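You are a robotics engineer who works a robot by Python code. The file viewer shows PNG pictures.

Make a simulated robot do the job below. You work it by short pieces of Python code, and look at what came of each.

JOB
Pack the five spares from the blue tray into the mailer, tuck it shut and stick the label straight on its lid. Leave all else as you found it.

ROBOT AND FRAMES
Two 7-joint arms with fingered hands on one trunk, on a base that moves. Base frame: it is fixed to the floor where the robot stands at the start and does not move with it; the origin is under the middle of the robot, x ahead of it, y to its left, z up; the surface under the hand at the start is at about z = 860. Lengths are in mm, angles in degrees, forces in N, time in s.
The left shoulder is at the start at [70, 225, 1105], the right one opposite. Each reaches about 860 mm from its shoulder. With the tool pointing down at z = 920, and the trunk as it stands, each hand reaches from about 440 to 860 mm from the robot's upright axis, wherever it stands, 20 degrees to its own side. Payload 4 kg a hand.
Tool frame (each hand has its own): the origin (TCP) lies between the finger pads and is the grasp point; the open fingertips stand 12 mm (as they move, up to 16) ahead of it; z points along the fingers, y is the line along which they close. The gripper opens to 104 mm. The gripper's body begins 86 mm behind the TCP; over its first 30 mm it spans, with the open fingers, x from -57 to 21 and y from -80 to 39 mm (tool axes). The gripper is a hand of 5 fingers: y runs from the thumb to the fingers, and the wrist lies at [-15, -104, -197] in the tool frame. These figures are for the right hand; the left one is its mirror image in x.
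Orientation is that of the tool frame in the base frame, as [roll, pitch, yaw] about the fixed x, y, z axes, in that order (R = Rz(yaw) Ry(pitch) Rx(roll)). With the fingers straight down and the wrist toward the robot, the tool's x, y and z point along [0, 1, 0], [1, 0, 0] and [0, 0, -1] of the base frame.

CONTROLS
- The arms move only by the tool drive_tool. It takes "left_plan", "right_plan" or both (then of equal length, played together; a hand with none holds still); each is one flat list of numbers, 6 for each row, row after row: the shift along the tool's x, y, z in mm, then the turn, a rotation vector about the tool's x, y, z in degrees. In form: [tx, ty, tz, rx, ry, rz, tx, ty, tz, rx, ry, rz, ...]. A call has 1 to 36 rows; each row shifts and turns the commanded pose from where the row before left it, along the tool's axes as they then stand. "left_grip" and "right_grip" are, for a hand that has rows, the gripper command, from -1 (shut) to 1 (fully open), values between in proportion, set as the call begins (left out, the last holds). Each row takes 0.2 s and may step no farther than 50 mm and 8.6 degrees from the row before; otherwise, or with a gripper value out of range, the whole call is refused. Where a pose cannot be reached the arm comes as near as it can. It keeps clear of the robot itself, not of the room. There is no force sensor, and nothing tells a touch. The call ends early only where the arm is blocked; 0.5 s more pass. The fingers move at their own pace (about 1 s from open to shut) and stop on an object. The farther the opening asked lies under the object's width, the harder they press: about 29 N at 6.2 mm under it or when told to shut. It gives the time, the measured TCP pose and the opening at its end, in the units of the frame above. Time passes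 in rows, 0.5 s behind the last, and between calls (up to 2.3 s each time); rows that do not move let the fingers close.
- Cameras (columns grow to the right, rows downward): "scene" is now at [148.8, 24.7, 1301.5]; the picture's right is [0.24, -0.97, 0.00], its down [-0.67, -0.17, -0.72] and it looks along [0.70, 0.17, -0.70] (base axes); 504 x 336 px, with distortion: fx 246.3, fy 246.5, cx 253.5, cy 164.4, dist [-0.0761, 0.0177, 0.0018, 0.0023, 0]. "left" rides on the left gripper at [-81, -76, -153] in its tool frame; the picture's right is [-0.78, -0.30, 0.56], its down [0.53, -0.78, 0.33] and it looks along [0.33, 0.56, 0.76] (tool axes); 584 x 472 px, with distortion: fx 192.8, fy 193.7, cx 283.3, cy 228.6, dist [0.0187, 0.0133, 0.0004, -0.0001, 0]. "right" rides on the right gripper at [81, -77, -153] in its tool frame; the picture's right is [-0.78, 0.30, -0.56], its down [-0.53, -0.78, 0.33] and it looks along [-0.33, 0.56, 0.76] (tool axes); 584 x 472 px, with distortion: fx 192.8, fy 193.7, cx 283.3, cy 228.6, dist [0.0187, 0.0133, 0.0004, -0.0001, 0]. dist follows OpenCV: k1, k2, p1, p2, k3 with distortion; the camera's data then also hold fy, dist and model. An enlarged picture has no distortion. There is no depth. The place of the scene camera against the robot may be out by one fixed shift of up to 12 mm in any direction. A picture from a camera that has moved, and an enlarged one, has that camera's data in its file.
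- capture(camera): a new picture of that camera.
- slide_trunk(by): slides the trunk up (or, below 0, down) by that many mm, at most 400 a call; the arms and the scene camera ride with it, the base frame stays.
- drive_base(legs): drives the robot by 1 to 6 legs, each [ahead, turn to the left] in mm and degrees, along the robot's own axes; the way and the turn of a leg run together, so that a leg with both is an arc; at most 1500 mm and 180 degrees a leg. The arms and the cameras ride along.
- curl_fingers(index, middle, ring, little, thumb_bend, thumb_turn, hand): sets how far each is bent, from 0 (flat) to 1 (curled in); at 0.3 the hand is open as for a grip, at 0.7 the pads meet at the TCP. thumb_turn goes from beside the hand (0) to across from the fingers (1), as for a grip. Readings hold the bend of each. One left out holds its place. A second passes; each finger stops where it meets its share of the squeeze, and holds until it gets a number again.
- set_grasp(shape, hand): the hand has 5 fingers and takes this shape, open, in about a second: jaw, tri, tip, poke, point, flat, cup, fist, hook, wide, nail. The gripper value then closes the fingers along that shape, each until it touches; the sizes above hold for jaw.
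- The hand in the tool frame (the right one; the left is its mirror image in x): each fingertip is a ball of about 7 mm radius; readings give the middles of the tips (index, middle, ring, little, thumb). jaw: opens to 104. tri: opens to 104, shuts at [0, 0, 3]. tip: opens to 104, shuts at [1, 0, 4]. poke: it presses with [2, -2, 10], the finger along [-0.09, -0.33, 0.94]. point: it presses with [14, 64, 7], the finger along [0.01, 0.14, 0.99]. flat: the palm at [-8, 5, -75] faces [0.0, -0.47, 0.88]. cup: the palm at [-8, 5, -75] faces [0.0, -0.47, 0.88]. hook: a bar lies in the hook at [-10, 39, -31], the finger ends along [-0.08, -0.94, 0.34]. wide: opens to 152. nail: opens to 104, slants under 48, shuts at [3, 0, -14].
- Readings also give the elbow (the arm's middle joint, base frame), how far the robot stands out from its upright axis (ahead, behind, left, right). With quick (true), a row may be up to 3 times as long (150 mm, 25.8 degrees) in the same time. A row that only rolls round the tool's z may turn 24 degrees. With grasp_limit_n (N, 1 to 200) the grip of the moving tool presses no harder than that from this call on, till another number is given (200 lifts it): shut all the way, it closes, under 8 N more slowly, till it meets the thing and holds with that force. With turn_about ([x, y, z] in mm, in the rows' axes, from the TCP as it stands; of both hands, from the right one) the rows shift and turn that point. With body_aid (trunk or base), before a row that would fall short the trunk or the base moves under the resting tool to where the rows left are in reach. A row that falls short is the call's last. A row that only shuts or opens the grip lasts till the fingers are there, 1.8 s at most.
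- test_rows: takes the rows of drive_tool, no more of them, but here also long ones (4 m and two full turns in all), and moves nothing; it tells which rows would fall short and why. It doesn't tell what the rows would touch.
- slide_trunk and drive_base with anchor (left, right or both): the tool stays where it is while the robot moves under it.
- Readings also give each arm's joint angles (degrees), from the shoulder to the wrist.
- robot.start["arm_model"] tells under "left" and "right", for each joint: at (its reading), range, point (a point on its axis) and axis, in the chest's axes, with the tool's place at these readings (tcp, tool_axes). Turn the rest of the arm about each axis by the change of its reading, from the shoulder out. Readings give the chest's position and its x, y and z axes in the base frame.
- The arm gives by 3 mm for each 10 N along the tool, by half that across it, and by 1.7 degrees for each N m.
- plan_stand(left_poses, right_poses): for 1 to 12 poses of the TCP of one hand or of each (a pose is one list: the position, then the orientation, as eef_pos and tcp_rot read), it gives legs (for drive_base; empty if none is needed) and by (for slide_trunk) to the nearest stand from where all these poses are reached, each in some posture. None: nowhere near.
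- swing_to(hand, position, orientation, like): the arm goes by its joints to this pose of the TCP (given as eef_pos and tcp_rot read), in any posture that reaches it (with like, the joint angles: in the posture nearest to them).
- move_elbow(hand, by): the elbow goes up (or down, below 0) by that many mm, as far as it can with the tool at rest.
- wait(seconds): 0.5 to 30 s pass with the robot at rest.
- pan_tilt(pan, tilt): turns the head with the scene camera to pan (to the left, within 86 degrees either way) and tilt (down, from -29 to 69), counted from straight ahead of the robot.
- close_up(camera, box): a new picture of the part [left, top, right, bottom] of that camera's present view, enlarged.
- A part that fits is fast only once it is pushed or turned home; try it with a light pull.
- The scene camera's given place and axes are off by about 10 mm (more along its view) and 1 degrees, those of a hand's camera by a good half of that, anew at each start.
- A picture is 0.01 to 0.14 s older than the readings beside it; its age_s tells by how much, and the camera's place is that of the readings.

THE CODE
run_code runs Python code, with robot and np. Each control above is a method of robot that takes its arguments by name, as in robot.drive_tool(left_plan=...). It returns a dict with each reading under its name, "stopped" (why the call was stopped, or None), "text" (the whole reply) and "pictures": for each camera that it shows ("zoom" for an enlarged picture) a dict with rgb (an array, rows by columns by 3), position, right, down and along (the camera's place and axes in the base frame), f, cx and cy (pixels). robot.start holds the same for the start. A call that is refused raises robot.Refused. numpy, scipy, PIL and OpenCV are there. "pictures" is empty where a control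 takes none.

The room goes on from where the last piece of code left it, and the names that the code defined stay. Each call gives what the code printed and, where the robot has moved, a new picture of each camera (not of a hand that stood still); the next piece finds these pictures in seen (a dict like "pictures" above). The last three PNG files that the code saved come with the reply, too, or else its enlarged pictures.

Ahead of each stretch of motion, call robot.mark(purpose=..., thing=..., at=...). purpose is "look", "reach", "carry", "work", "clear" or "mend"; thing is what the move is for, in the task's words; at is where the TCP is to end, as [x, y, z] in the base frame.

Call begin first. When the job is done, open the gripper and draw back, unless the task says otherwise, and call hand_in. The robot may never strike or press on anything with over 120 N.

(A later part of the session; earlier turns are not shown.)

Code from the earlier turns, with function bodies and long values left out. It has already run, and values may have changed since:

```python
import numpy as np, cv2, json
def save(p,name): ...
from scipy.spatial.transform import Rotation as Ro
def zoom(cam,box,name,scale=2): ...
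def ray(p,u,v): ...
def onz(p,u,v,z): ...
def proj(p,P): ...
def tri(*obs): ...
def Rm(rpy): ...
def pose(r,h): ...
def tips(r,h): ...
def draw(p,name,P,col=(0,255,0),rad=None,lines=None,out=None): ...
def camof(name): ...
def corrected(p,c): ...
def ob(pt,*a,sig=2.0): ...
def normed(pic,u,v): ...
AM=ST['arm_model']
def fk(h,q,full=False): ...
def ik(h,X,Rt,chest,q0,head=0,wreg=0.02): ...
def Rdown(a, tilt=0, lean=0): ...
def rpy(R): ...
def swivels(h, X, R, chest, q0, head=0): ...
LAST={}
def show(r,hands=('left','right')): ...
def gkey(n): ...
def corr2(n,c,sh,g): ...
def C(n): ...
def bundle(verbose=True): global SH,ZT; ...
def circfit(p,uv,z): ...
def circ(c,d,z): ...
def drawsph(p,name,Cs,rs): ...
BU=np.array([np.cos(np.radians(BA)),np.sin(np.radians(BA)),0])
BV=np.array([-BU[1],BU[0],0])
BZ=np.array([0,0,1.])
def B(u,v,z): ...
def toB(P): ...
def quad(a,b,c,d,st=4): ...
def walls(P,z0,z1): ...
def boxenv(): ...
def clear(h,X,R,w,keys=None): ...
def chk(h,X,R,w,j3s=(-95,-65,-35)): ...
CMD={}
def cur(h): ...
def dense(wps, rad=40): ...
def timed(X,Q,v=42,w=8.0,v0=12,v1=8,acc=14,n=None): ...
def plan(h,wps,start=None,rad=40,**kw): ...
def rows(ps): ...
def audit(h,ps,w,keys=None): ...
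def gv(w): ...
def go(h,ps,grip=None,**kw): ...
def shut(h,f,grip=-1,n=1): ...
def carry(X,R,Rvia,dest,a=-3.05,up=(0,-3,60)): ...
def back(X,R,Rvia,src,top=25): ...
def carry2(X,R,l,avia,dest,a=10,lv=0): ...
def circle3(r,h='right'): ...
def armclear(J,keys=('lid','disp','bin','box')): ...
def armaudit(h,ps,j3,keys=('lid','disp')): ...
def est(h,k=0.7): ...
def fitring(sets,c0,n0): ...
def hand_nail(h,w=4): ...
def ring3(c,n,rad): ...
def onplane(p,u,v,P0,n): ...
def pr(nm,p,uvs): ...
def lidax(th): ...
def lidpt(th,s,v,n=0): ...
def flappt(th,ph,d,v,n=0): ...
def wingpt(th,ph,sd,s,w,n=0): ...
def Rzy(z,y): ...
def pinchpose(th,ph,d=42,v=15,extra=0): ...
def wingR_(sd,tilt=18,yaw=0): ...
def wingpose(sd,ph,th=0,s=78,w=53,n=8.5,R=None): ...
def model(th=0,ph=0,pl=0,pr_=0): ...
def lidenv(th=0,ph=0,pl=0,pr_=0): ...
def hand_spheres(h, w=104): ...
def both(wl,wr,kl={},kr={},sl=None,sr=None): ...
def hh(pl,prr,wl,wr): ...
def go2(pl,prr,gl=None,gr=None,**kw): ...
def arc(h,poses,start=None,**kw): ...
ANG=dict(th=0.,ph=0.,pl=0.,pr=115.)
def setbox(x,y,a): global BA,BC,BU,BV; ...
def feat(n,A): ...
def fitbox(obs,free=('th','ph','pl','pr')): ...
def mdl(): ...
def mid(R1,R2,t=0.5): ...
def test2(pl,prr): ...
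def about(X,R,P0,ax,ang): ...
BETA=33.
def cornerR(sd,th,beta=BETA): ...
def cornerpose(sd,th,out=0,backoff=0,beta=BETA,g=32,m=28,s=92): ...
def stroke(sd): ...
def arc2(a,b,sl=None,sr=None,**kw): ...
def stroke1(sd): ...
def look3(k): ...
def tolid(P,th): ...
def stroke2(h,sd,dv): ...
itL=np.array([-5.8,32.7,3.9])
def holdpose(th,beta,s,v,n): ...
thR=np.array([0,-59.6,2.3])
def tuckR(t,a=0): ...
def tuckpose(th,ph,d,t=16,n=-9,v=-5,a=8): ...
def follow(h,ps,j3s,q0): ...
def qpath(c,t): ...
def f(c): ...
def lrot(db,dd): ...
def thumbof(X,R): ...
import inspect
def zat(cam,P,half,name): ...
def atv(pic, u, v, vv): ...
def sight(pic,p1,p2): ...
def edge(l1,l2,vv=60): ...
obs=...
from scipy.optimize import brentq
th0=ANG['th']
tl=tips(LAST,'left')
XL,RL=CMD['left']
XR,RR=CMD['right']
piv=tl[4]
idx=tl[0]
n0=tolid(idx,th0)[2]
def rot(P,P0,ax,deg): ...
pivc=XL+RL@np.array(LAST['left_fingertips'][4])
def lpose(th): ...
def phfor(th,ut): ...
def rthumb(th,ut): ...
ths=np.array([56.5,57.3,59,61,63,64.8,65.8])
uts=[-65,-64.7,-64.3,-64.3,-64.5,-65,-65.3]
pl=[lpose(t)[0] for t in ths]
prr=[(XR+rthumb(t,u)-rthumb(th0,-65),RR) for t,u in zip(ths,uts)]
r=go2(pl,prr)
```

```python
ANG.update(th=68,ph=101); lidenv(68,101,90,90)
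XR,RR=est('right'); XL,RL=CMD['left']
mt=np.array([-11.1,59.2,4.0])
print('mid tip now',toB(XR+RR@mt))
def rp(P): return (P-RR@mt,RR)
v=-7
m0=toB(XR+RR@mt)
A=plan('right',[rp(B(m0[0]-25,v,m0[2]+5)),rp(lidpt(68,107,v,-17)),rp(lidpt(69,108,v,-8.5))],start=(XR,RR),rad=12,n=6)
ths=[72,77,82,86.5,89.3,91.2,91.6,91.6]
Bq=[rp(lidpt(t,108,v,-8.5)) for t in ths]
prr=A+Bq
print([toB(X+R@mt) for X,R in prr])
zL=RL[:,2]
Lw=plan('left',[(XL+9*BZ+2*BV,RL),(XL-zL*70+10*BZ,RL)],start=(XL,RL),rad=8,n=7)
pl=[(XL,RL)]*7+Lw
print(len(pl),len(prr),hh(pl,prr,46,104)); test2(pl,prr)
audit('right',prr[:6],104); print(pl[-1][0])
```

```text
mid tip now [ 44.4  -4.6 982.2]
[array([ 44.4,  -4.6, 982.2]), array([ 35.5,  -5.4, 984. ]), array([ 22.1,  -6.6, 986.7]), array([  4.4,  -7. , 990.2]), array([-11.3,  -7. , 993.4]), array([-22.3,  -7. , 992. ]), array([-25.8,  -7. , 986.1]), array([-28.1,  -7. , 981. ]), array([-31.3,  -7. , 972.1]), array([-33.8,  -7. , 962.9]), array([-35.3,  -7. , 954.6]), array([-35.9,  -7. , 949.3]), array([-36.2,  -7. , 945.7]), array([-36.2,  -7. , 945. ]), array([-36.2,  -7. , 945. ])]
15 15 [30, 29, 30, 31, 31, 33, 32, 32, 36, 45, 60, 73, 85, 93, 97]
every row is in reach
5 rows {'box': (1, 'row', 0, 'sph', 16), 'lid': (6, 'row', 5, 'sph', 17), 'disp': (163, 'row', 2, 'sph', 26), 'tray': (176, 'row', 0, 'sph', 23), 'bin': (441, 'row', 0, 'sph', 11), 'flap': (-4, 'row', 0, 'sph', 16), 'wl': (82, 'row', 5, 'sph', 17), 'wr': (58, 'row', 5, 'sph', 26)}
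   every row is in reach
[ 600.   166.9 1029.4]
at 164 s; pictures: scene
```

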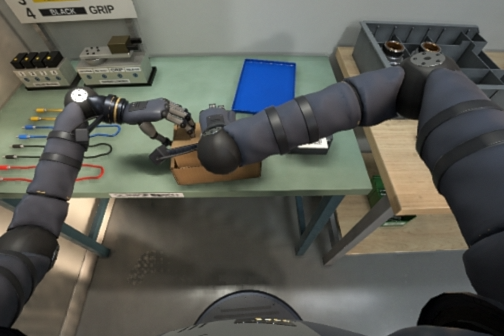

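```python
robot.mark(purpose='work',thing='mailer: press the lid shut',at=[float(x) for x in prr[-1][0]])
r=go2(pl,prr)
print('R',[toB(t) for t in tips(r,'right')],r['right_bend'])
ANG.update(th=90,ph=90); look3('h1')
```

```text
t 167.0 stopped None
left [599.3, 169.4, 1030.8] [147.8, 9.5, 1.7] w 54.9 q [38.8, 29.8, -13.9, 78.6, 103.8, -93.5, -57.9] elb [332.7, 383.8, 1036.6]
right [505.4, 47.3, 930.6] [161.7, 0.0, 97.1] w 100.1 q [78.3, 9.9, -113.6, 119.9, 15.0, -95.8, 113.5] elb [460.0, -264.8, 1178.5]
   err L [-0.7  2.5  1.4] R [ 1.3  0.5 -0.1]
R [array([-43.3,   9.2, 943.9]), array([-38.3,  -7. , 944.2]), array([-34. , -23.9, 949.5]), array([-42.3, -39.5, 965.3]), array([-148.1,   -5.3,  910. ])] [0.35, 0.32, 0.3, 0.32, 0.3, 0.97]
at 167 s; pictures: scene, right, left, s_h1.png, l_h1.png, r_h1.png
```

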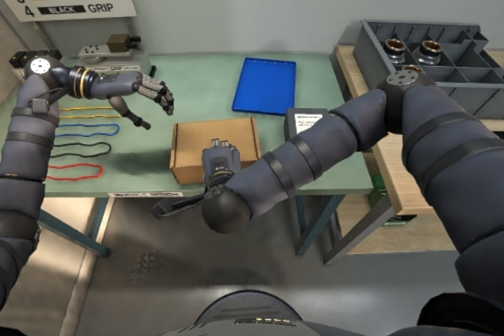

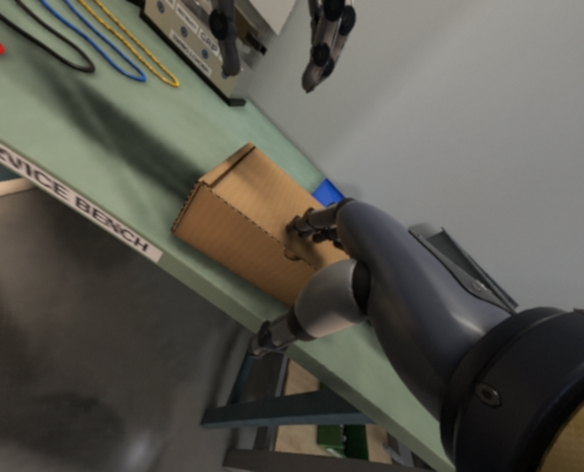

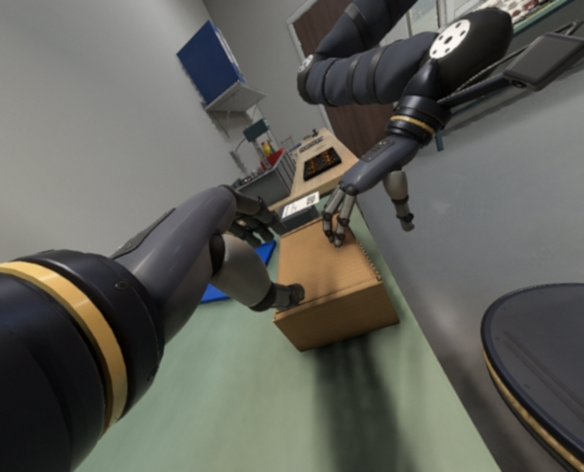

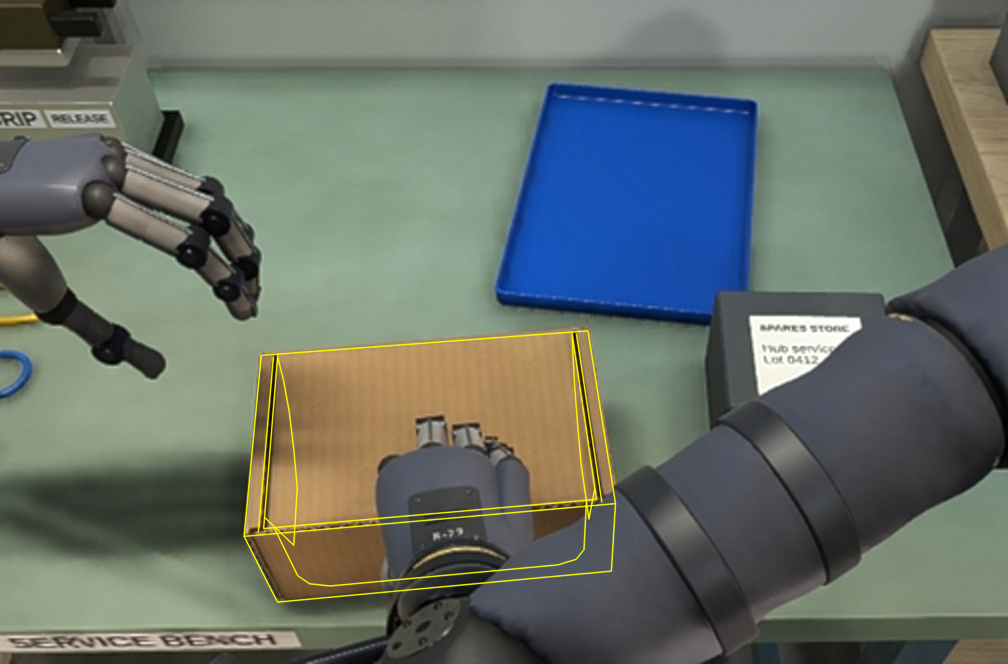

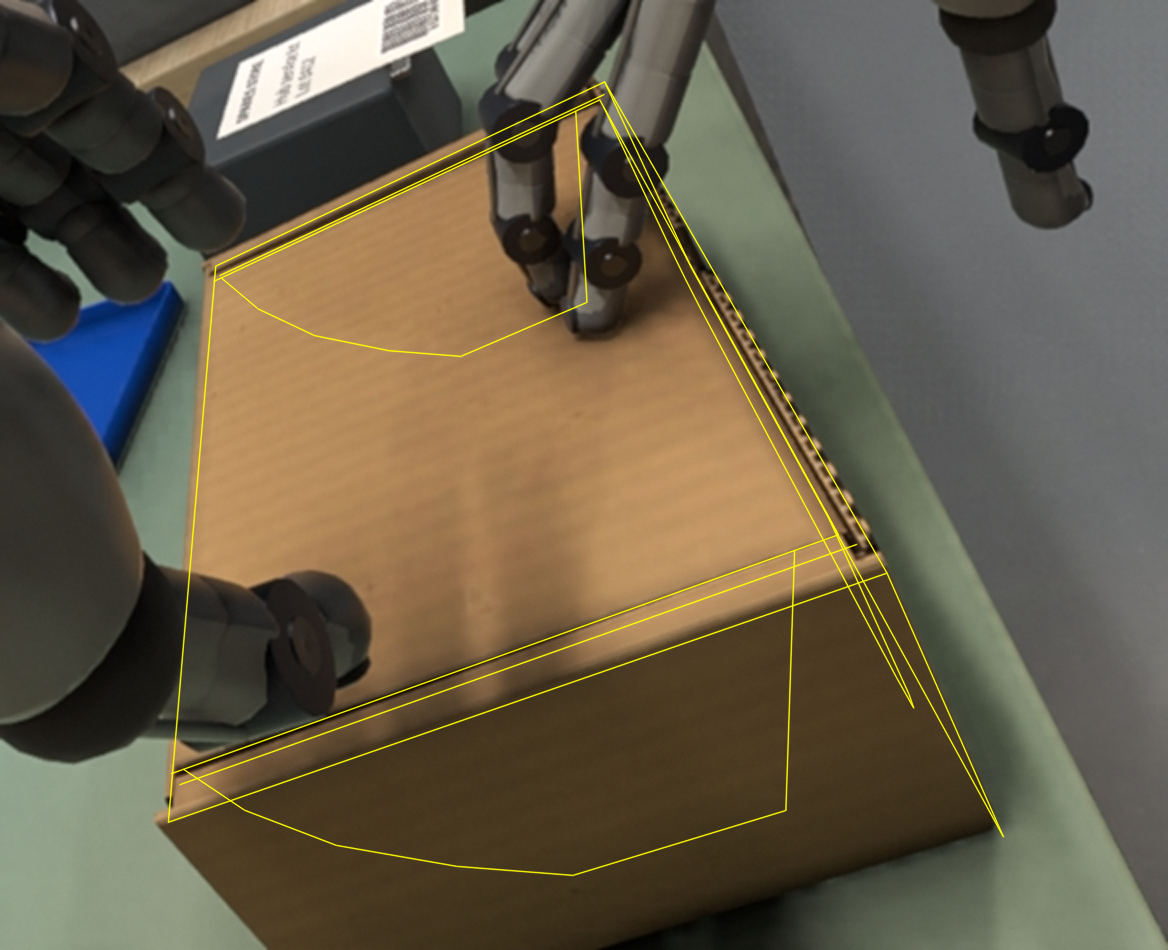

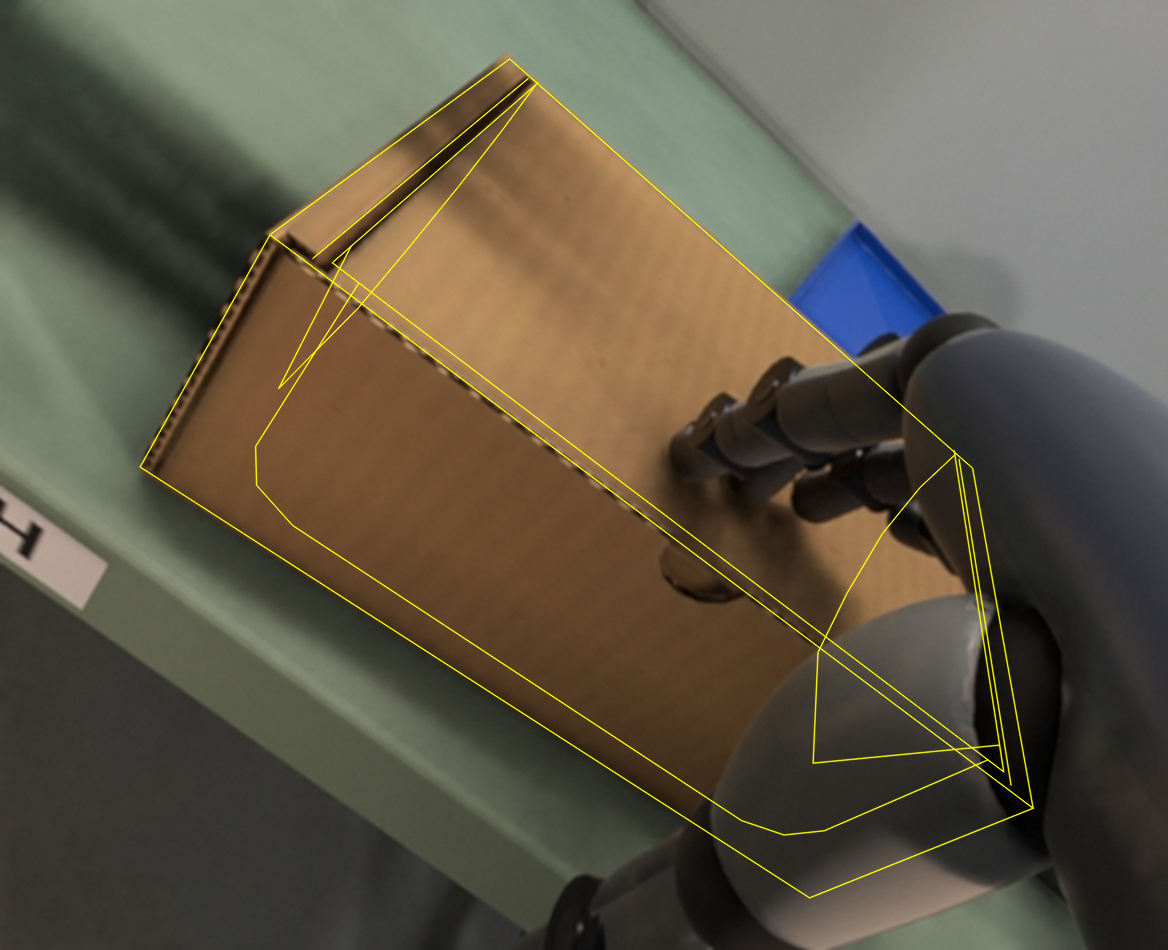

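```python
zat('left',B(-68,80,940),36,'l_h2'); zat('left',np.array([615,-197,934.]),42,'l_h3'); zat('right',B(-70,70,939),50,'r_h2')
c,rr=hand_spheres('right',0); print(np.c_[np.arange(len(rr)),np.round(c),rr])
```

```text
[[   0.   -15.  -104.  -197.    38. ]
 [   1.   -15.   -83.  -169.    32. ]
 [   2.   -15.   -67.  -147.    31. ]
 [   3.    84.   -83.  -161.    23. ]
 [   4.    45.   -88.  -170.    16. ]
 [   5.    -2.   -35.  -115.    22. ]
 [   6.   -32.   -35.  -115.    22. ]
 [   7.     2.    -8.  -100.    20. ]
 [   8.   -35.    -8.  -100.    20. ]
 [   9.     6.    18.   -85.    16. ]
 [  10.   -16.    18.   -85.    16. ]
 [  11.   -40.    16.   -88.    16. ]
 [  12.     0.   -42.   -85.    18. ]
 [  13.     0.   -38.   -62.    15. ]
 [  14.     0.   -22.   -40.    11. ]
 [  15.     0.   -13.   -18.    10. ]
 [  16.     0.    -7.     2.     7.5]
 [  17.     6.     7.     4.     7.2]
 [  18.     6.    18.   -16.     8. ]
 [  19.     6.    29.   -42.    10. ]
 [  20.   -11.     7.     4.     7.2]
 [  21.   -11.    18.   -16.     8. ]
 [  22.   -11.    29.   -42.    10. ]
 [  23.   -28.     7.     0.     7.2]
 [  24.   -28.    18.   -19.     8. ]
 [  25.   -28.    29.   -44.    10. ]
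 [  26.   -43.     7.   -14.     7.2]
 [  27.   -43.    18.   -34.     8. ]
 [  28.   -43.    29.   -53.    10. ]]
at 167 s; pictures: l_h2.png, l_h3.png, r_h2.png
```

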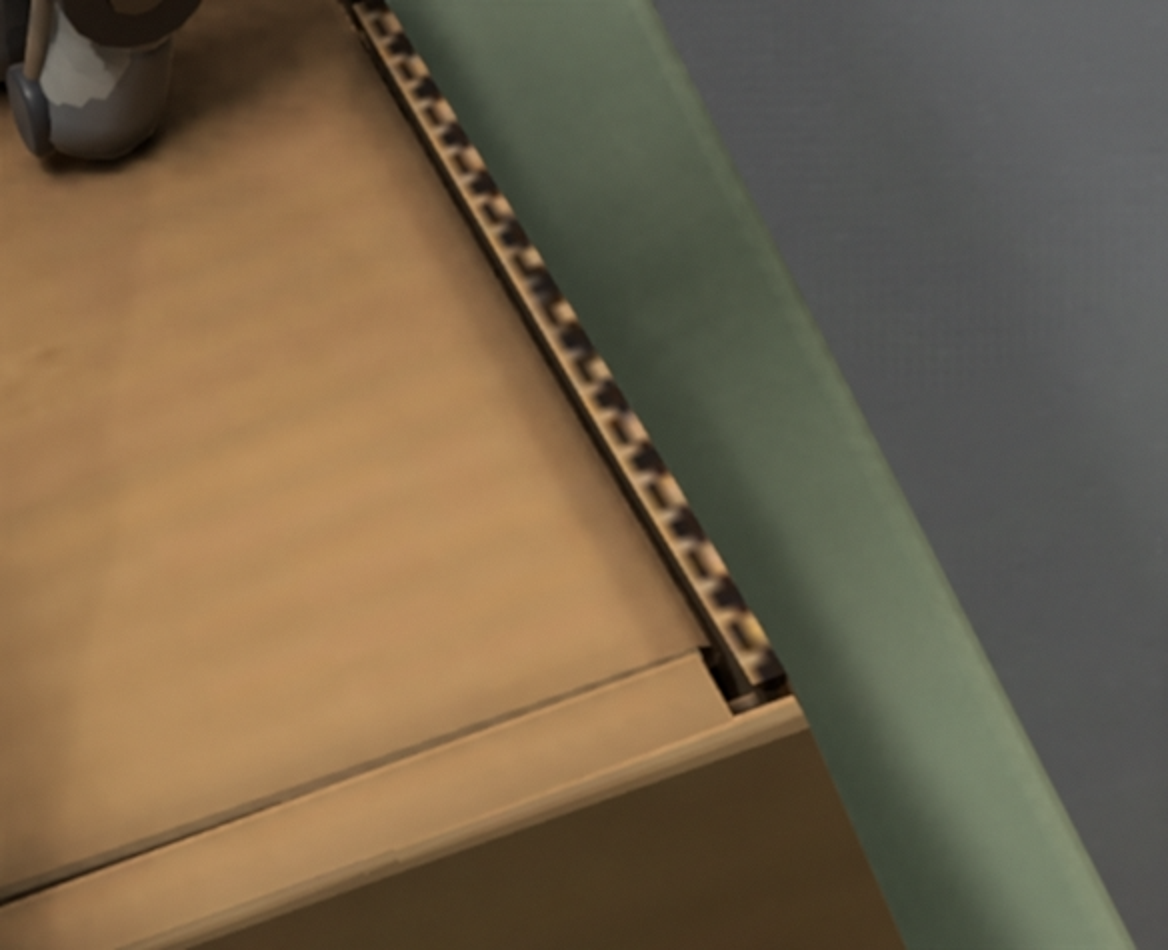

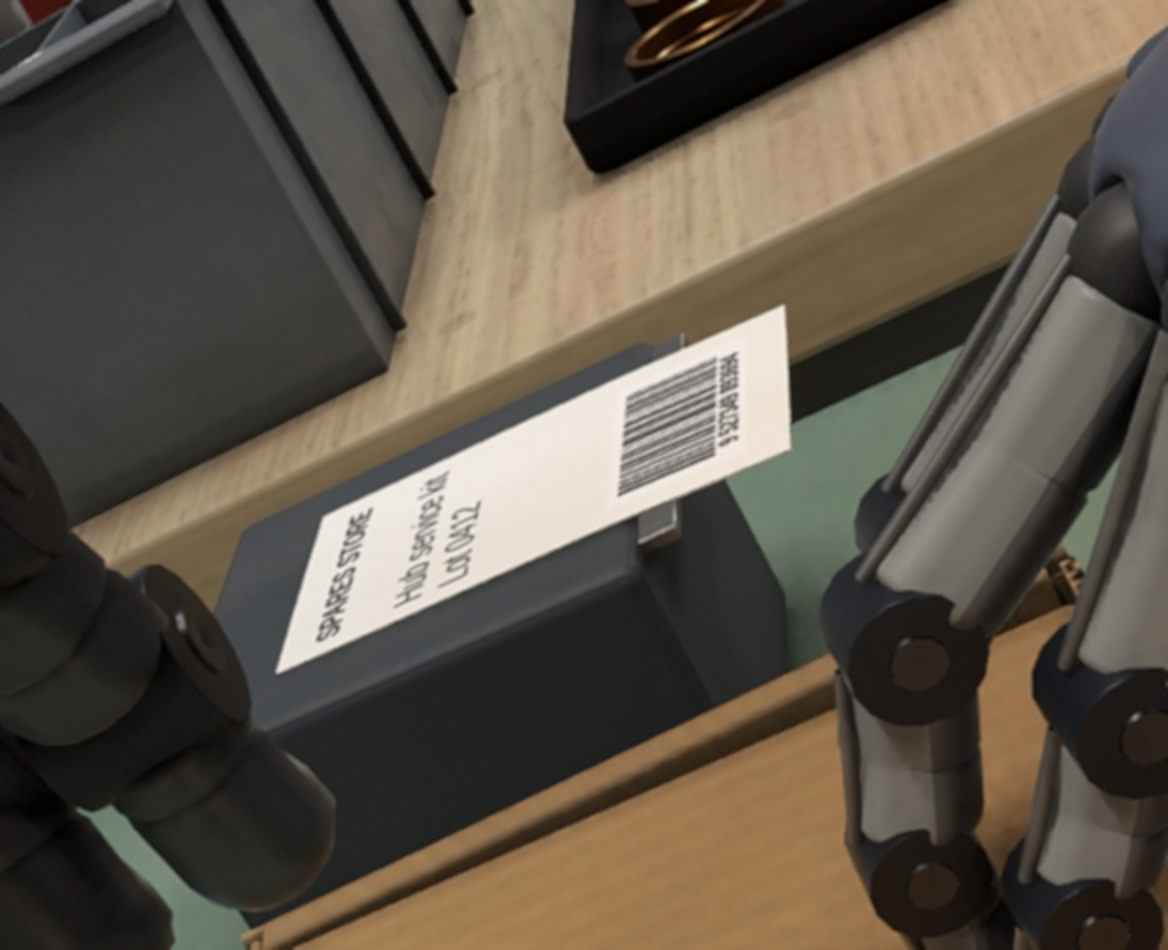

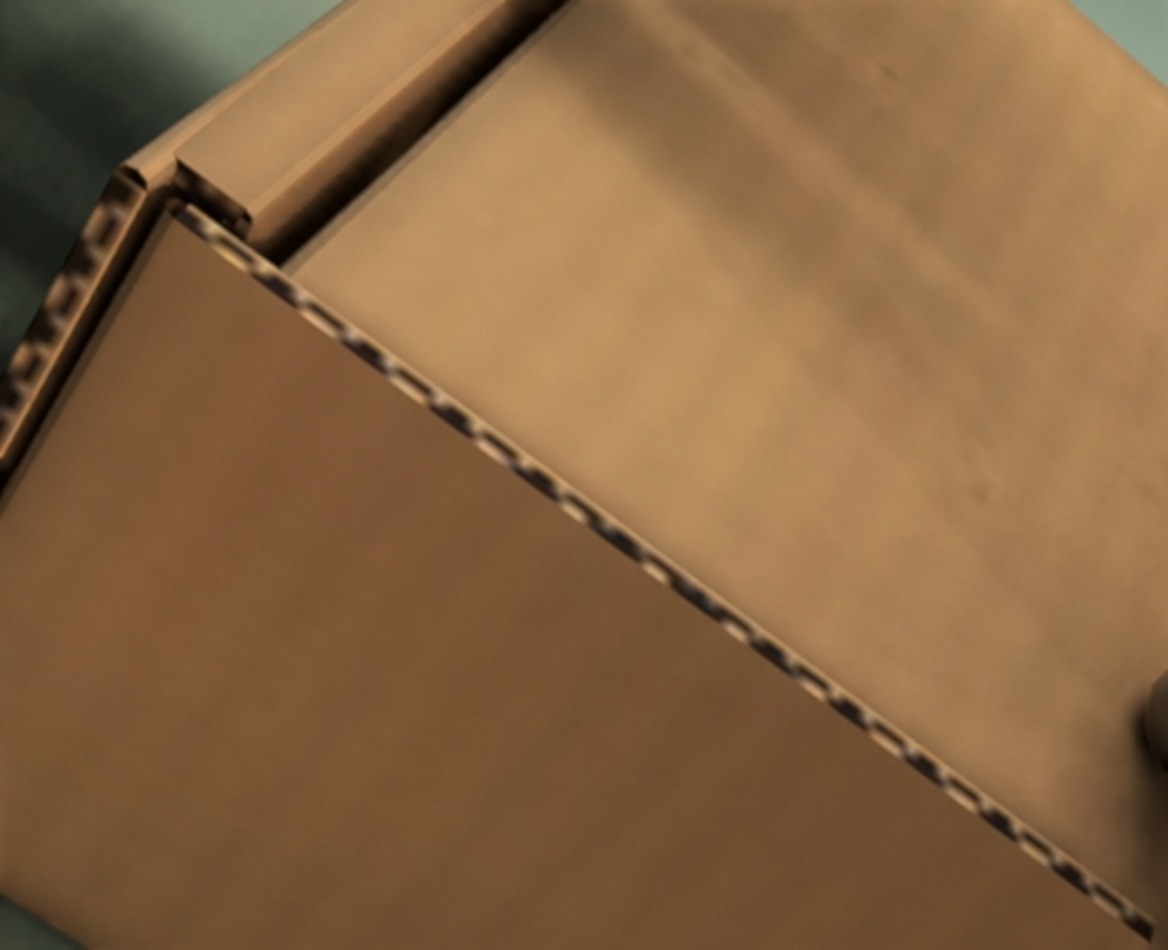

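```python
for n,(u,v) in dict(BL=(790,448),BR=(784,305),TL=(277,672),TR=(323,515)).items(): print(n,onz(C('l_h3'),u,v,934))
lidenv(90,90,90,90)
def Rlab(head,tilt,roll=0):
    a=np.radians(head);t=np.radians(tilt); f=np.array([np.cos(a),np.sin(a),0]); return Rzy(f*np.cos(t)-BZ*np.sin(t),f*np.sin(t)+BZ*np.cos(t))@Ro.from_euler('z',roll,degrees=True).as_matrix()
XR,RR=est('right'); RP=Rlab(-4.6,12); XP=np.array([520,-192.,952])
wps=[(XR+np.array([-6,-8,38]),RR),(np.array([497,-70,985.]),mid(RR,RP,0.45)),(XP,RP)]
P1=plan('right',wps,start=(XR,RR),rad=40)
audit('right',P1,104)
RG=Rlab(-4.6,3); XG=np.array([576.5,-197,936.])
P2=plan('right',[(XG-RG[:,2]*25,RG),(XG,RG)],start=(XP,RP),rad=15)
print(robot.test_rows(right_plan=rows(P1+P2[1:]))['text'][:900])
print(clear('right',XG,RG,36))
```

```text
BL [ 572.5 -165.1  934. ]
BR [ 566.7 -241.8  934. ]
TL [ 688.  -176.6  934. ]
TR [ 682.7 -254.4  934. ]
11 rows {'box': (25, 'row', 0, 'sph', 17), 'lid': (-1, 'row', 0, 'sph', 17), 'disp': (64, 'row', 11, 'sph', 16), 'tray': (228, 'row', 0, 'sph', 23), 'bin': (251, 'row', 11, 'sph', 26), 'flap': (24, 'row', 0, 'sph', 17), 'wl': (81, 'row', 0, 'sph', 17), 'wr': (56, 'row', 0, 'sph', 26)}
   every row is in reach
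every row is in reach
right fingertips at the last pose, as now bent (base frame): [[584.0, -192.0, 987.0], [582.0, -209.0, 993.0], [577.0, -225.0, 996.0], [558.0, -239.0, 993.0], [575.0, -197.0, 876.0]]
{'box': (96, 3), 'lid': (126, 3), 'disp': (16, 16), 'tray': (169, 16), 'bin': (221, 26), 'flap': (108, 3), 'wl': (259, 3), 'wr': (129, 3)}
at 167 s; pictures: scene
```

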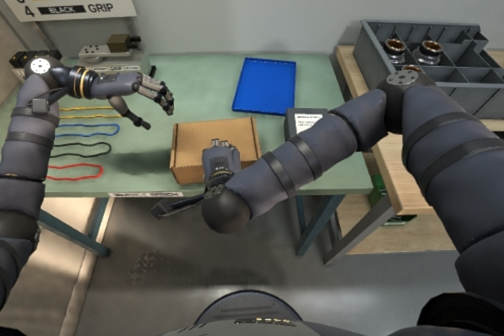

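```python
ch=np.array(LAST['chest position']); print(AM['right']['range'])
for X,R in ((XP,RP),(XG,RG),(B(-48,0,968),Rlab(2.4,15))):
    print('pose',X)
    for q0 in (LAST['right_joint angles'],[20,10,-20,60,-60,0,60],[20,10,-20,60,60,0,-60]):
        for q,e in swivels('right',X,R,ch,q0): print('  ',np.round(q),np.round(e))
        print('  --')
```

```text
[[-66.0, 170.0], [-23.0, 147.0], [-147.0, 147.0], [2.0, 144.0], [-164.0, 164.0], [-115.0, 115.0], [-172.0, 172.0]]
pose [ 520. -192.  952.]
   [  41.   46. -110.  111.  -81. -105.  117.] [ 292. -449. 1062.]
   [ 29.  48. -95. 111. -86. -97. 116.] [ 251. -455. 1043.]
   [ 17.  47. -80. 111. -92. -88. 116.] [ 211. -454. 1024.]
   [  5.  45. -65. 111. -98. -79. 116.] [ 169. -444. 1006.]
   [  -6.   40.  -50.  111. -105.  -69.  118.] [ 123. -423.  986.]
   [ -16.   31.  -35.  111. -115.  -57.  123.] [  73. -382.  967.]
   [ -24.   17.  -20.  111. -134.  -43.  136.] [  26. -313.  952.]
   [-28.  -2.  -5. 111.  11.  33. -16.] [   1. -213.  950.]
   [ -27.  -21.   10.  111.  148.  -37. -161.] [  14. -109.  966.]
  --
   [  41.   46. -110.  111.  -81. -105.  117.] [ 292. -449. 1062.]
   [ 29.  48. -95. 111. -86. -97. 116.] [ 251. -455. 1043.]
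   [ 17.  47. -80. 111. -92. -88. 116.] [ 211. -454. 1024.]
   [  5.  45. -65. 111. -98. -79. 116.] [ 169. -444. 1006.]
   [  -6.   40.  -50.  111. -105.  -69.  118.] [ 123. -423.  986.]
   [ -16.   31.  -35.  111. -115.  -57.  123.] [  73. -382.  967.]
   [-24.  17. -20. 111.  46.  43. -44.] [  26. -313.  952.]
   [-28.  -2.  -5. 111.  11.  33. -16.] [   1. -213.  950.]
   [-27. -21.  10. 110. -32.  37.  19.] [  14. -109.  966.]
  --
   [  41.   46. -110.  111.   99.  105.  -63.] [ 292. -449. 1062.]
   [ 29.  48. -95. 111.  94.  97. -64.] [ 251. -455. 1043.]
   [ 17.  47. -80. 111.  88.  88. -65.] [ 211. -454. 1024.]
   [  5.  45. -65. 111.  82.  79. -64.] [ 169. -444. 1006.]
   [ -6.  40. -50. 111.  75.  69. -62.] [ 123. -423.  986.]
   [-16.  31. -35. 111.  65.  57. -57.] [  73. -382.  967.]
   [-24.  17. -20. 111.  46.  43. -44.] [  26. -313.  952.]
   [-28.  -2.  -5. 111.  11.  33. -16.] [   1. -213.  950.]
   [ -27.  -21.   10.  111.  148.  -37. -161.] [  14. -109.  966.]
  --
pose [ 576.5 -197.   936. ]
   [  44.   39. -110.   92.  -80. -107.  127.] [ 319. -418. 1052.]
   [ 33.  41. -95.  92. -88. -98. 126.] [ 282. -425. 1030.]
   [ 23.  40. -80.  92. -96. -90. 126.] [ 244. -424. 1009.]
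   [  13.   38.  -65.   92. -104.  -81.  128.] [ 206. -413.  988.]
   [   3.   33.  -50.   92. -114.  -72.  131.] [ 167. -391.  967.]
   [  -5.   25.  -35.   92. -126.  -62.  137.] [ 128. -354.  947.]
   [ -11.   14.  -20.   92. -145.  -53.  149.] [  94. -297.  931.]
   [-14.   0.  -5.  92.  10.  47. -13.] [  76. -223.  926.]
   [-14. -14.  10.  92. -18.  48.   8.] [  81. -145.  935.]
  --
   [  44.   39. -110.   92.  -80. -107.  127.] [ 319. -418. 1052.]
   [ 33.  41. -95.  92. -88. -98. 126.] [ 282. -425. 1030.]
   [ 23.  40. -80.  92. -96. -90. 126.] [ 244. -424. 1009.]
   [  13.   38.  -65.   92. -104.  -81.  128.] [ 206. -413.  988.]
   [   3.   33.  -50.   92. -114.  -72.  131.] [ 167. -391.  967.]
   [  -5.   25.  -35.   92. -126.  -62.  137.] [ 128. -354.  947.]
   [ -11.   14.  -20.   92. -145.  -53.  149.] [  94. -297.  931.]
   [-14.   0.  -5.  92.  10.  47. -13.] [  76. -223.  926.]
   [-14. -14.  10.  92. -18.  48.   8.] [  81. -145.  935.]
  --
   [  44.   39. -110.   92.  100.  107.  -53.] [ 319. -418. 1052.]
   [ 33.  41. -95.  92.  92.  98. -54.] [ 282. -425. 1030.]
   [ 23.  40. -80.  92.  84.  90. -54.] [ 244. -424. 1009.]
   [ 13.  38. -65.  92.  76.  81. -52.] [ 206. -413.  988.]
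   [  3.  33. -50.  92.  66.  72. -49.] [ 167. -391.  967.]
   [ -5.  25. -35.  92.  54.  62. -43.] [ 127. -354.  947.]
   [-11.  14. -20.  92.  35.  53. -31.] [  94. -297.  931.]
   [-14.   0.  -5.  92.  10.  47. -13.] [  76. -223.  926.]
  --
pose [550.5  49.5 968. ]
   [  48.   10. -110.   96.  -66. -104.  103.] [ 376. -264. 1024.]
   [ 35.  13. -95.  96. -78. -91.  99.] [ 323. -279.  982.]
   [ 22.  12. -80.  96. -89. -78.  98.] [ 263. -276.  949.]
   [   9.    8.  -65.   96. -102.  -64.   99.] [ 200. -255.  927.]
   [  -3.    1.  -50.   96. -118.  -50.  105.] [ 134. -213.  920.]
   [ -14.  -12.  -35.   96. -146.  -37.  122.] [  76. -147.  935.]
  --
   [  48.   10. -110.   96.  -66. -104.  103.] [ 376. -264. 1024.]
   [ 35.  13. -95.  96. -78. -91.  99.] [ 323. -279.  982.]
   [ 22.  12. -80.  96. -89. -78.  98.] [ 263. -276.  949.]
   [   9.    8.  -65.   96. -102.  -64.   99.] [ 200. -255.  927.]
   [  -3.    1.  -50.   96. -118.  -50.  105.] [ 134. -213.  920.]
   [ -14.  -12.  -35.   96. -146.  -37.  122.] [  76. -147.  935.]
  --
   [  48.   10. -110.   96.  114.  104.  -77.] [ 376. -264. 1024.]
   [ 35.  13. -95.  96. 102.  91. -81.] [ 323. -279.  982.]
   [ 22.  12. -80.  96.  91.  78. -82.] [ 263. -276.  949.]
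   [  9.   8. -65.  96.  78.  64. -81.] [ 199. -255.  927.]
   [ -3.   1. -50.  96.  62.  50. -75.] [ 134. -213.  920.]
   [-14. -12. -35.  96.  34.  37. -58.] [  76. -147.  935.]
  --
at 167 s; pictures: none, as the robot has not moved
```

```python
robot.mark(purpose='reach',thing='label',at=[float(x) for x in XP])
r=go('right',P1)
if r['stopped'] is None and np.linalg.norm(np.array(r['right_eef_pos'])-XP)<8:
    r=robot.set_grasp(shape='tri',hand='right'); show(r,('right',)); print(r['right_fingertips'],r['right_bend'])
zoom('scene',[150,80,360,210],'s_i1'); zat('left',B(-10,0,930),95,'l_i1'); zat('right',np.array([600,-197,934.]),80,'r_i1')
```

```text
t 169.9 stopped None
right [518.9, -192.6, 951.1] [102.2, 0.2, 85.3] w 104.1 q [45.8, 44.2, -117.0, 110.3, -77.8, -110.0, 117.4] elb [309.9, -440.9, 1074.0]
   tips [[6.4, 58.1, 3.3], [-11.8, 59.1, 4.4], [-27.8, 58.7, 0.1], [-43.2, 56.0, -18.0], [-0.6, -58.8, 2.2]]  err [-1.1 -0.6 -0.9]
t 170.8 stopped None
right [519.0, -192.6, 950.9] [102.2, 0.2, 85.2] w 102.7 q [45.8, 44.2, -117.1, 110.3, -77.7, -110.0, 117.4] elb [309.9, -440.9, 1074.0]
[[8.9, 57.6, 3.0], [-8.6, 58.8, 4.0], [-25.2, -7.4, -53.1], [-36.9, -9.0, -56.6], [-0.6, -58.8, 2.2]] [0.3, 0.3, 0.93, 0.93, 0.3, 0.97]
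at 171 s; pictures: scene, right, s_i1.png, l_i1.png, r_i1.png
```

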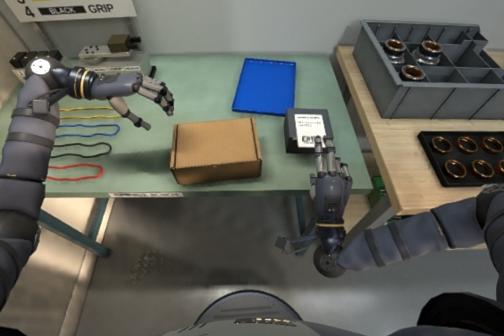

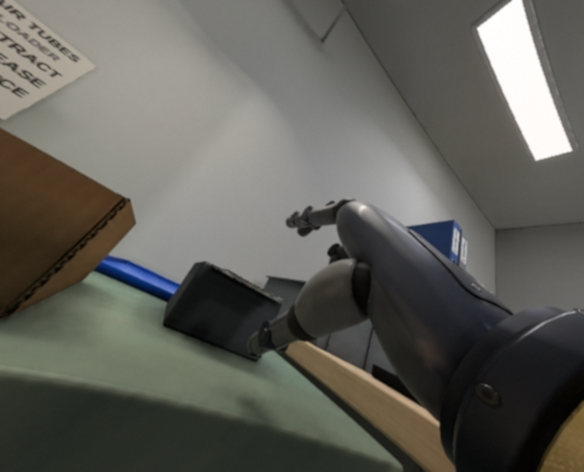

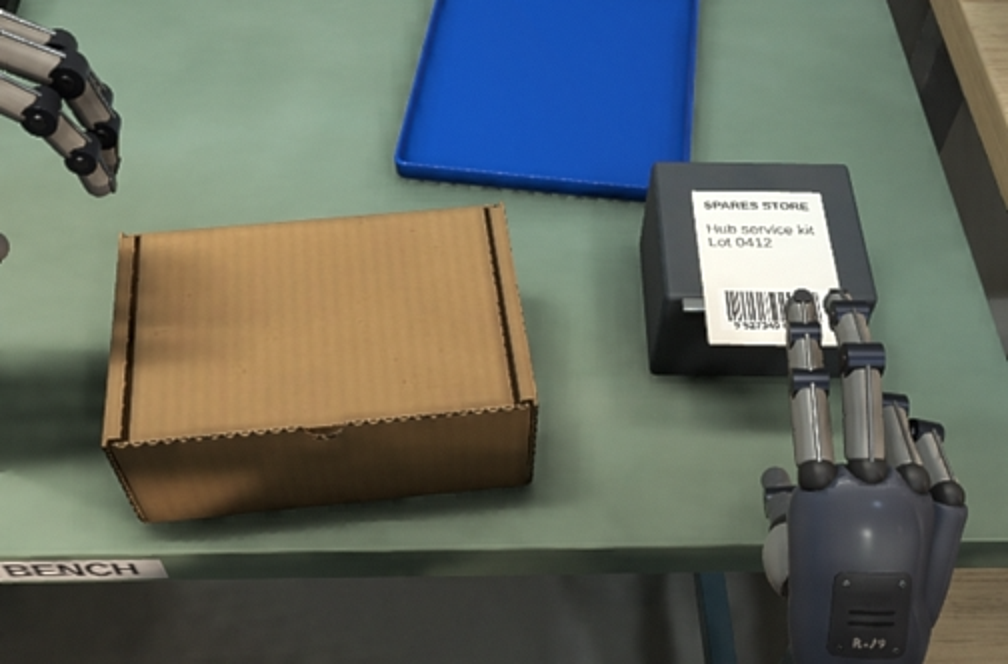

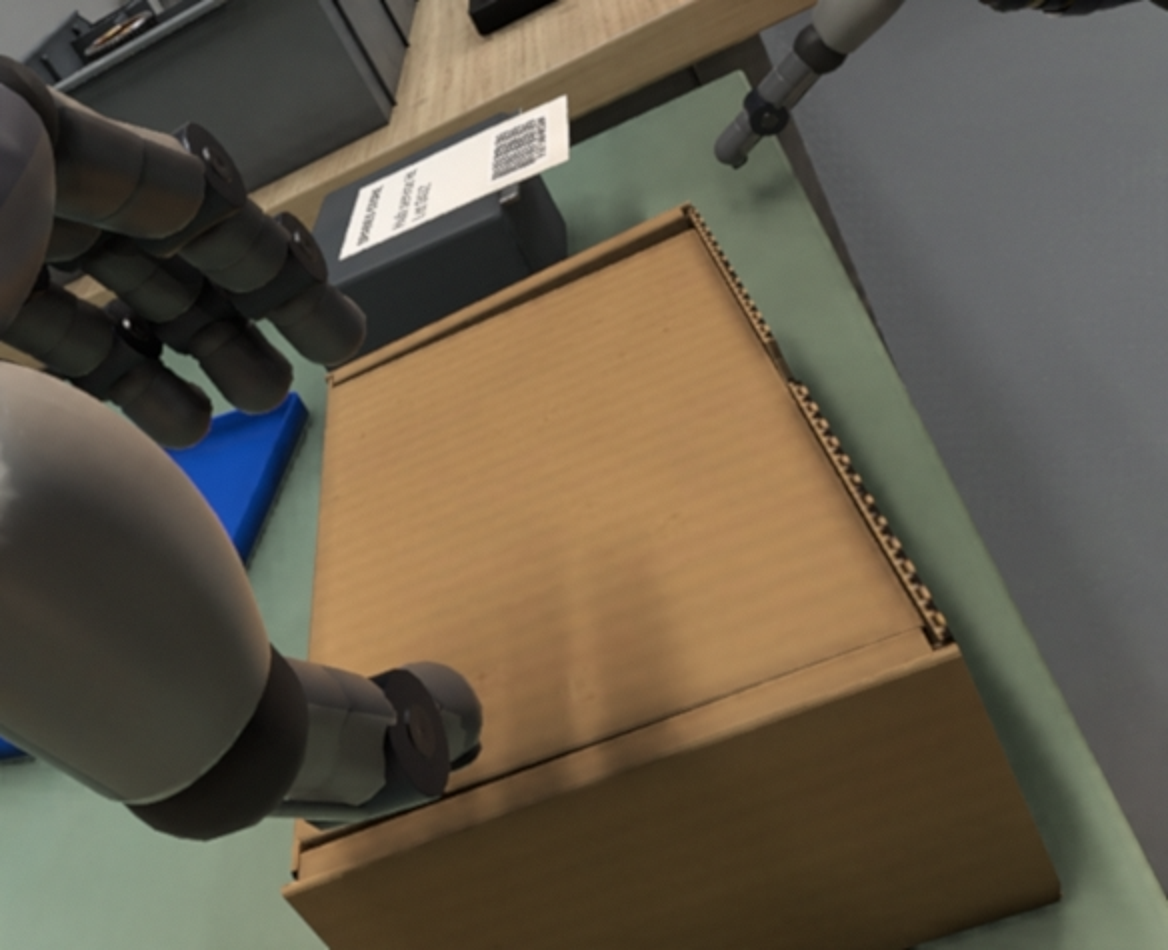

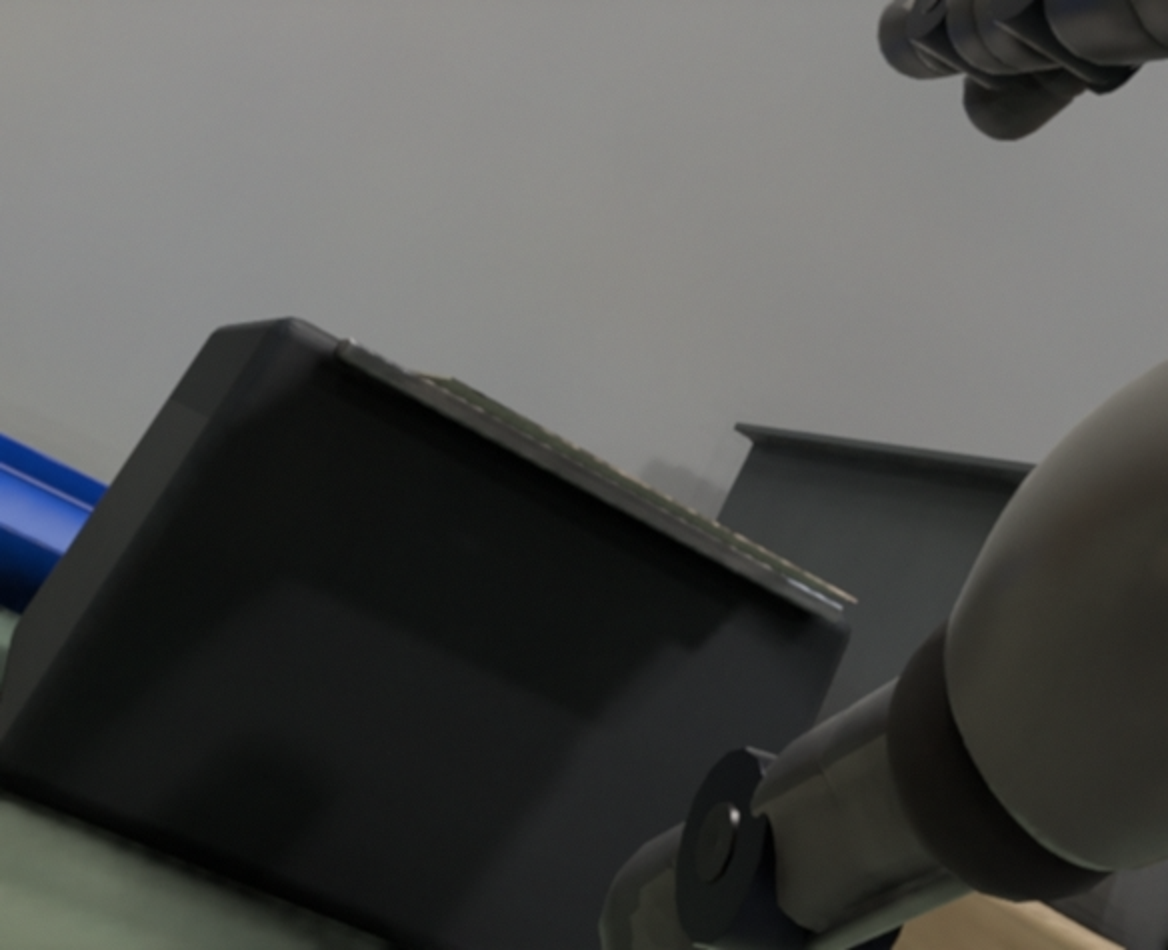

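```python
S,L_,R_=C('s_i1'),C('l_i1'),C('r_i1')
print('BL s+r',tri((S,708,344),(R_,452,378)),'l+r',tri((L_,569,159),(R_,452,378)),'s+l',tri((S,708,344),(L_,569,159)))
print('BR l+r',tri((L_,566,96),(R_,857,602)))
print('TL',tri((S,692,191),(L_,339,261)),'TR',tri((S,821,193),(L_,360,190)))
tr=tips(LAST,'right'); print(tr)
print('proj l thumb',proj(L_,tr[[4]]),'r',proj(R_,tr[[0,1,4]]),'s',proj(S,tr[[0,1,4]]))
for z in (932,934,936): print(z,[onz(S,*p,z) for p in ((708,344),(692,191),(821,193))])
print('box',[onz(S,*p,940) for p in ((103,446),(537,404),(503,204),(119,233))])
```

```text
BL s+r (array([ 570.8, -158.4,  935.3]), [0.7, 0.7]) l+r (array([ 571.9, -159.6,  935.7]), [0.2, 0.2]) s+l (array([ 571.2, -157.7,  936.2]), [0.7, 0.7])
BR l+r (array([ 566.5, -236. ,  935.4]), [0.1, 0.1])
TL (array([ 686., -168.,  936.]), [0.6, 0.6]) TR (array([ 680. , -244.4,  936.1]), [0.9, 0.9])
[[ 534.8 -184.8 1006.5]
 [ 534.6 -202.3 1007.6]
 [ 463.6 -213.2  955. ]
 [ 458.9 -224.6  954.2]
 [ 508.7 -192.5  893. ]]
proj l thumb [[732.2 148.8]] r [[ 920.    43.1]
 [1004.2  101.7]
 [ 685.7  923.6]] s [[802.4 307.8]
 [839.7 305. ]
 [779.2 480.3]]
932 [array([ 573.5, -158.7,  932. ]), array([ 689.2, -169.1,  932. ]), array([ 682.8, -246. ,  932. ])]
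934 [array([ 572. , -158.1,  934. ]), array([ 687.2, -168.5,  934. ]), array([ 680.8, -245.1,  934. ])]
936 [array([ 570.5, -157.5,  936. ]), array([ 685.2, -167.8,  936. ]), array([ 678.8, -244.1,  936. ])]
box [array([522.6, 156.2, 940. ]), array([534.3, -61.9, 940. ]), array([677.4, -54.9, 940. ]), array([667.9, 164.6, 940. ])]
at 171 s; pictures: none, as the robot has not moved
```

```python
RG=Rlab(-4.4,0); E0=np.array([568.7,-197.3,935.6]); XG=E0+RG[:,2]*8.5+BZ*3
P2=plan('right',[(XG-RG[:,2]*28+BZ*2,RG),(XG,RG)],start=est('right'),rad=15,n=6)
print(robot.test_rows(right_plan=rows(P2))['text'][:300]); print([np.round(p[0]) for p in P2])
robot.mark(purpose='reach',thing='label',at=[float(x) for x in XG])
r=go('right',P2,gv(26),grasp_limit_n=15)
print(tips(r,'right'))
zat('left',np.array([590,-197,936.]),34,'l_j1'); zat('right',np.array([580,-197,936.]),70,'r_j1'); zoom('scene',[270,95,360,175],'s_j1')
```

```text
every row is in reach
right fingertips at the last pose, as now bent (base frame): [[581.0, -189.0, 997.0], [581.0, -207.0, 998.0], [523.0, -218.0, 932.0], [518.0, -230.0, 931.0], [580.0, -198.0, 880.0]]
[array([ 519., -192.,  951.]), array([ 524., -193.,  950.]), array([ 531., -194.,  947.]), array([ 542., -195.,  944.]), array([ 557., -196.,  940.]), array([ 570., -197.,  939.]), array([ 577., -198.,  939.])]
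t 172.5 stopped None
right [578.3, -196.2, 940.5] [89.7, -0.2, 85.8] w 27.4 q [36.0, 39.3, -98.9, 89.2, -88.6, -102.4, 127.9] elb [294.1, -416.4, 1035.9]
   tips [[8.8, 18.7, 3.1], [-9.6, 19.0, 3.3], [-25.0, -6.9, -56.2], [-36.1, -8.1, -61.8], [0.0, -18.3, 1.9]]  err [1.1 1.8 1.9]
[[ 581.9 -187.7  959.2]
 [ 580.8 -206.1  959.5]
 [ 520.5 -217.   933.2]
 [ 514.1 -227.7  932. ]
 [ 580.3 -196.3  922.2]]
at 172 s; pictures: scene, right, l_j1.png, r_j1.png, s_j1.png
```

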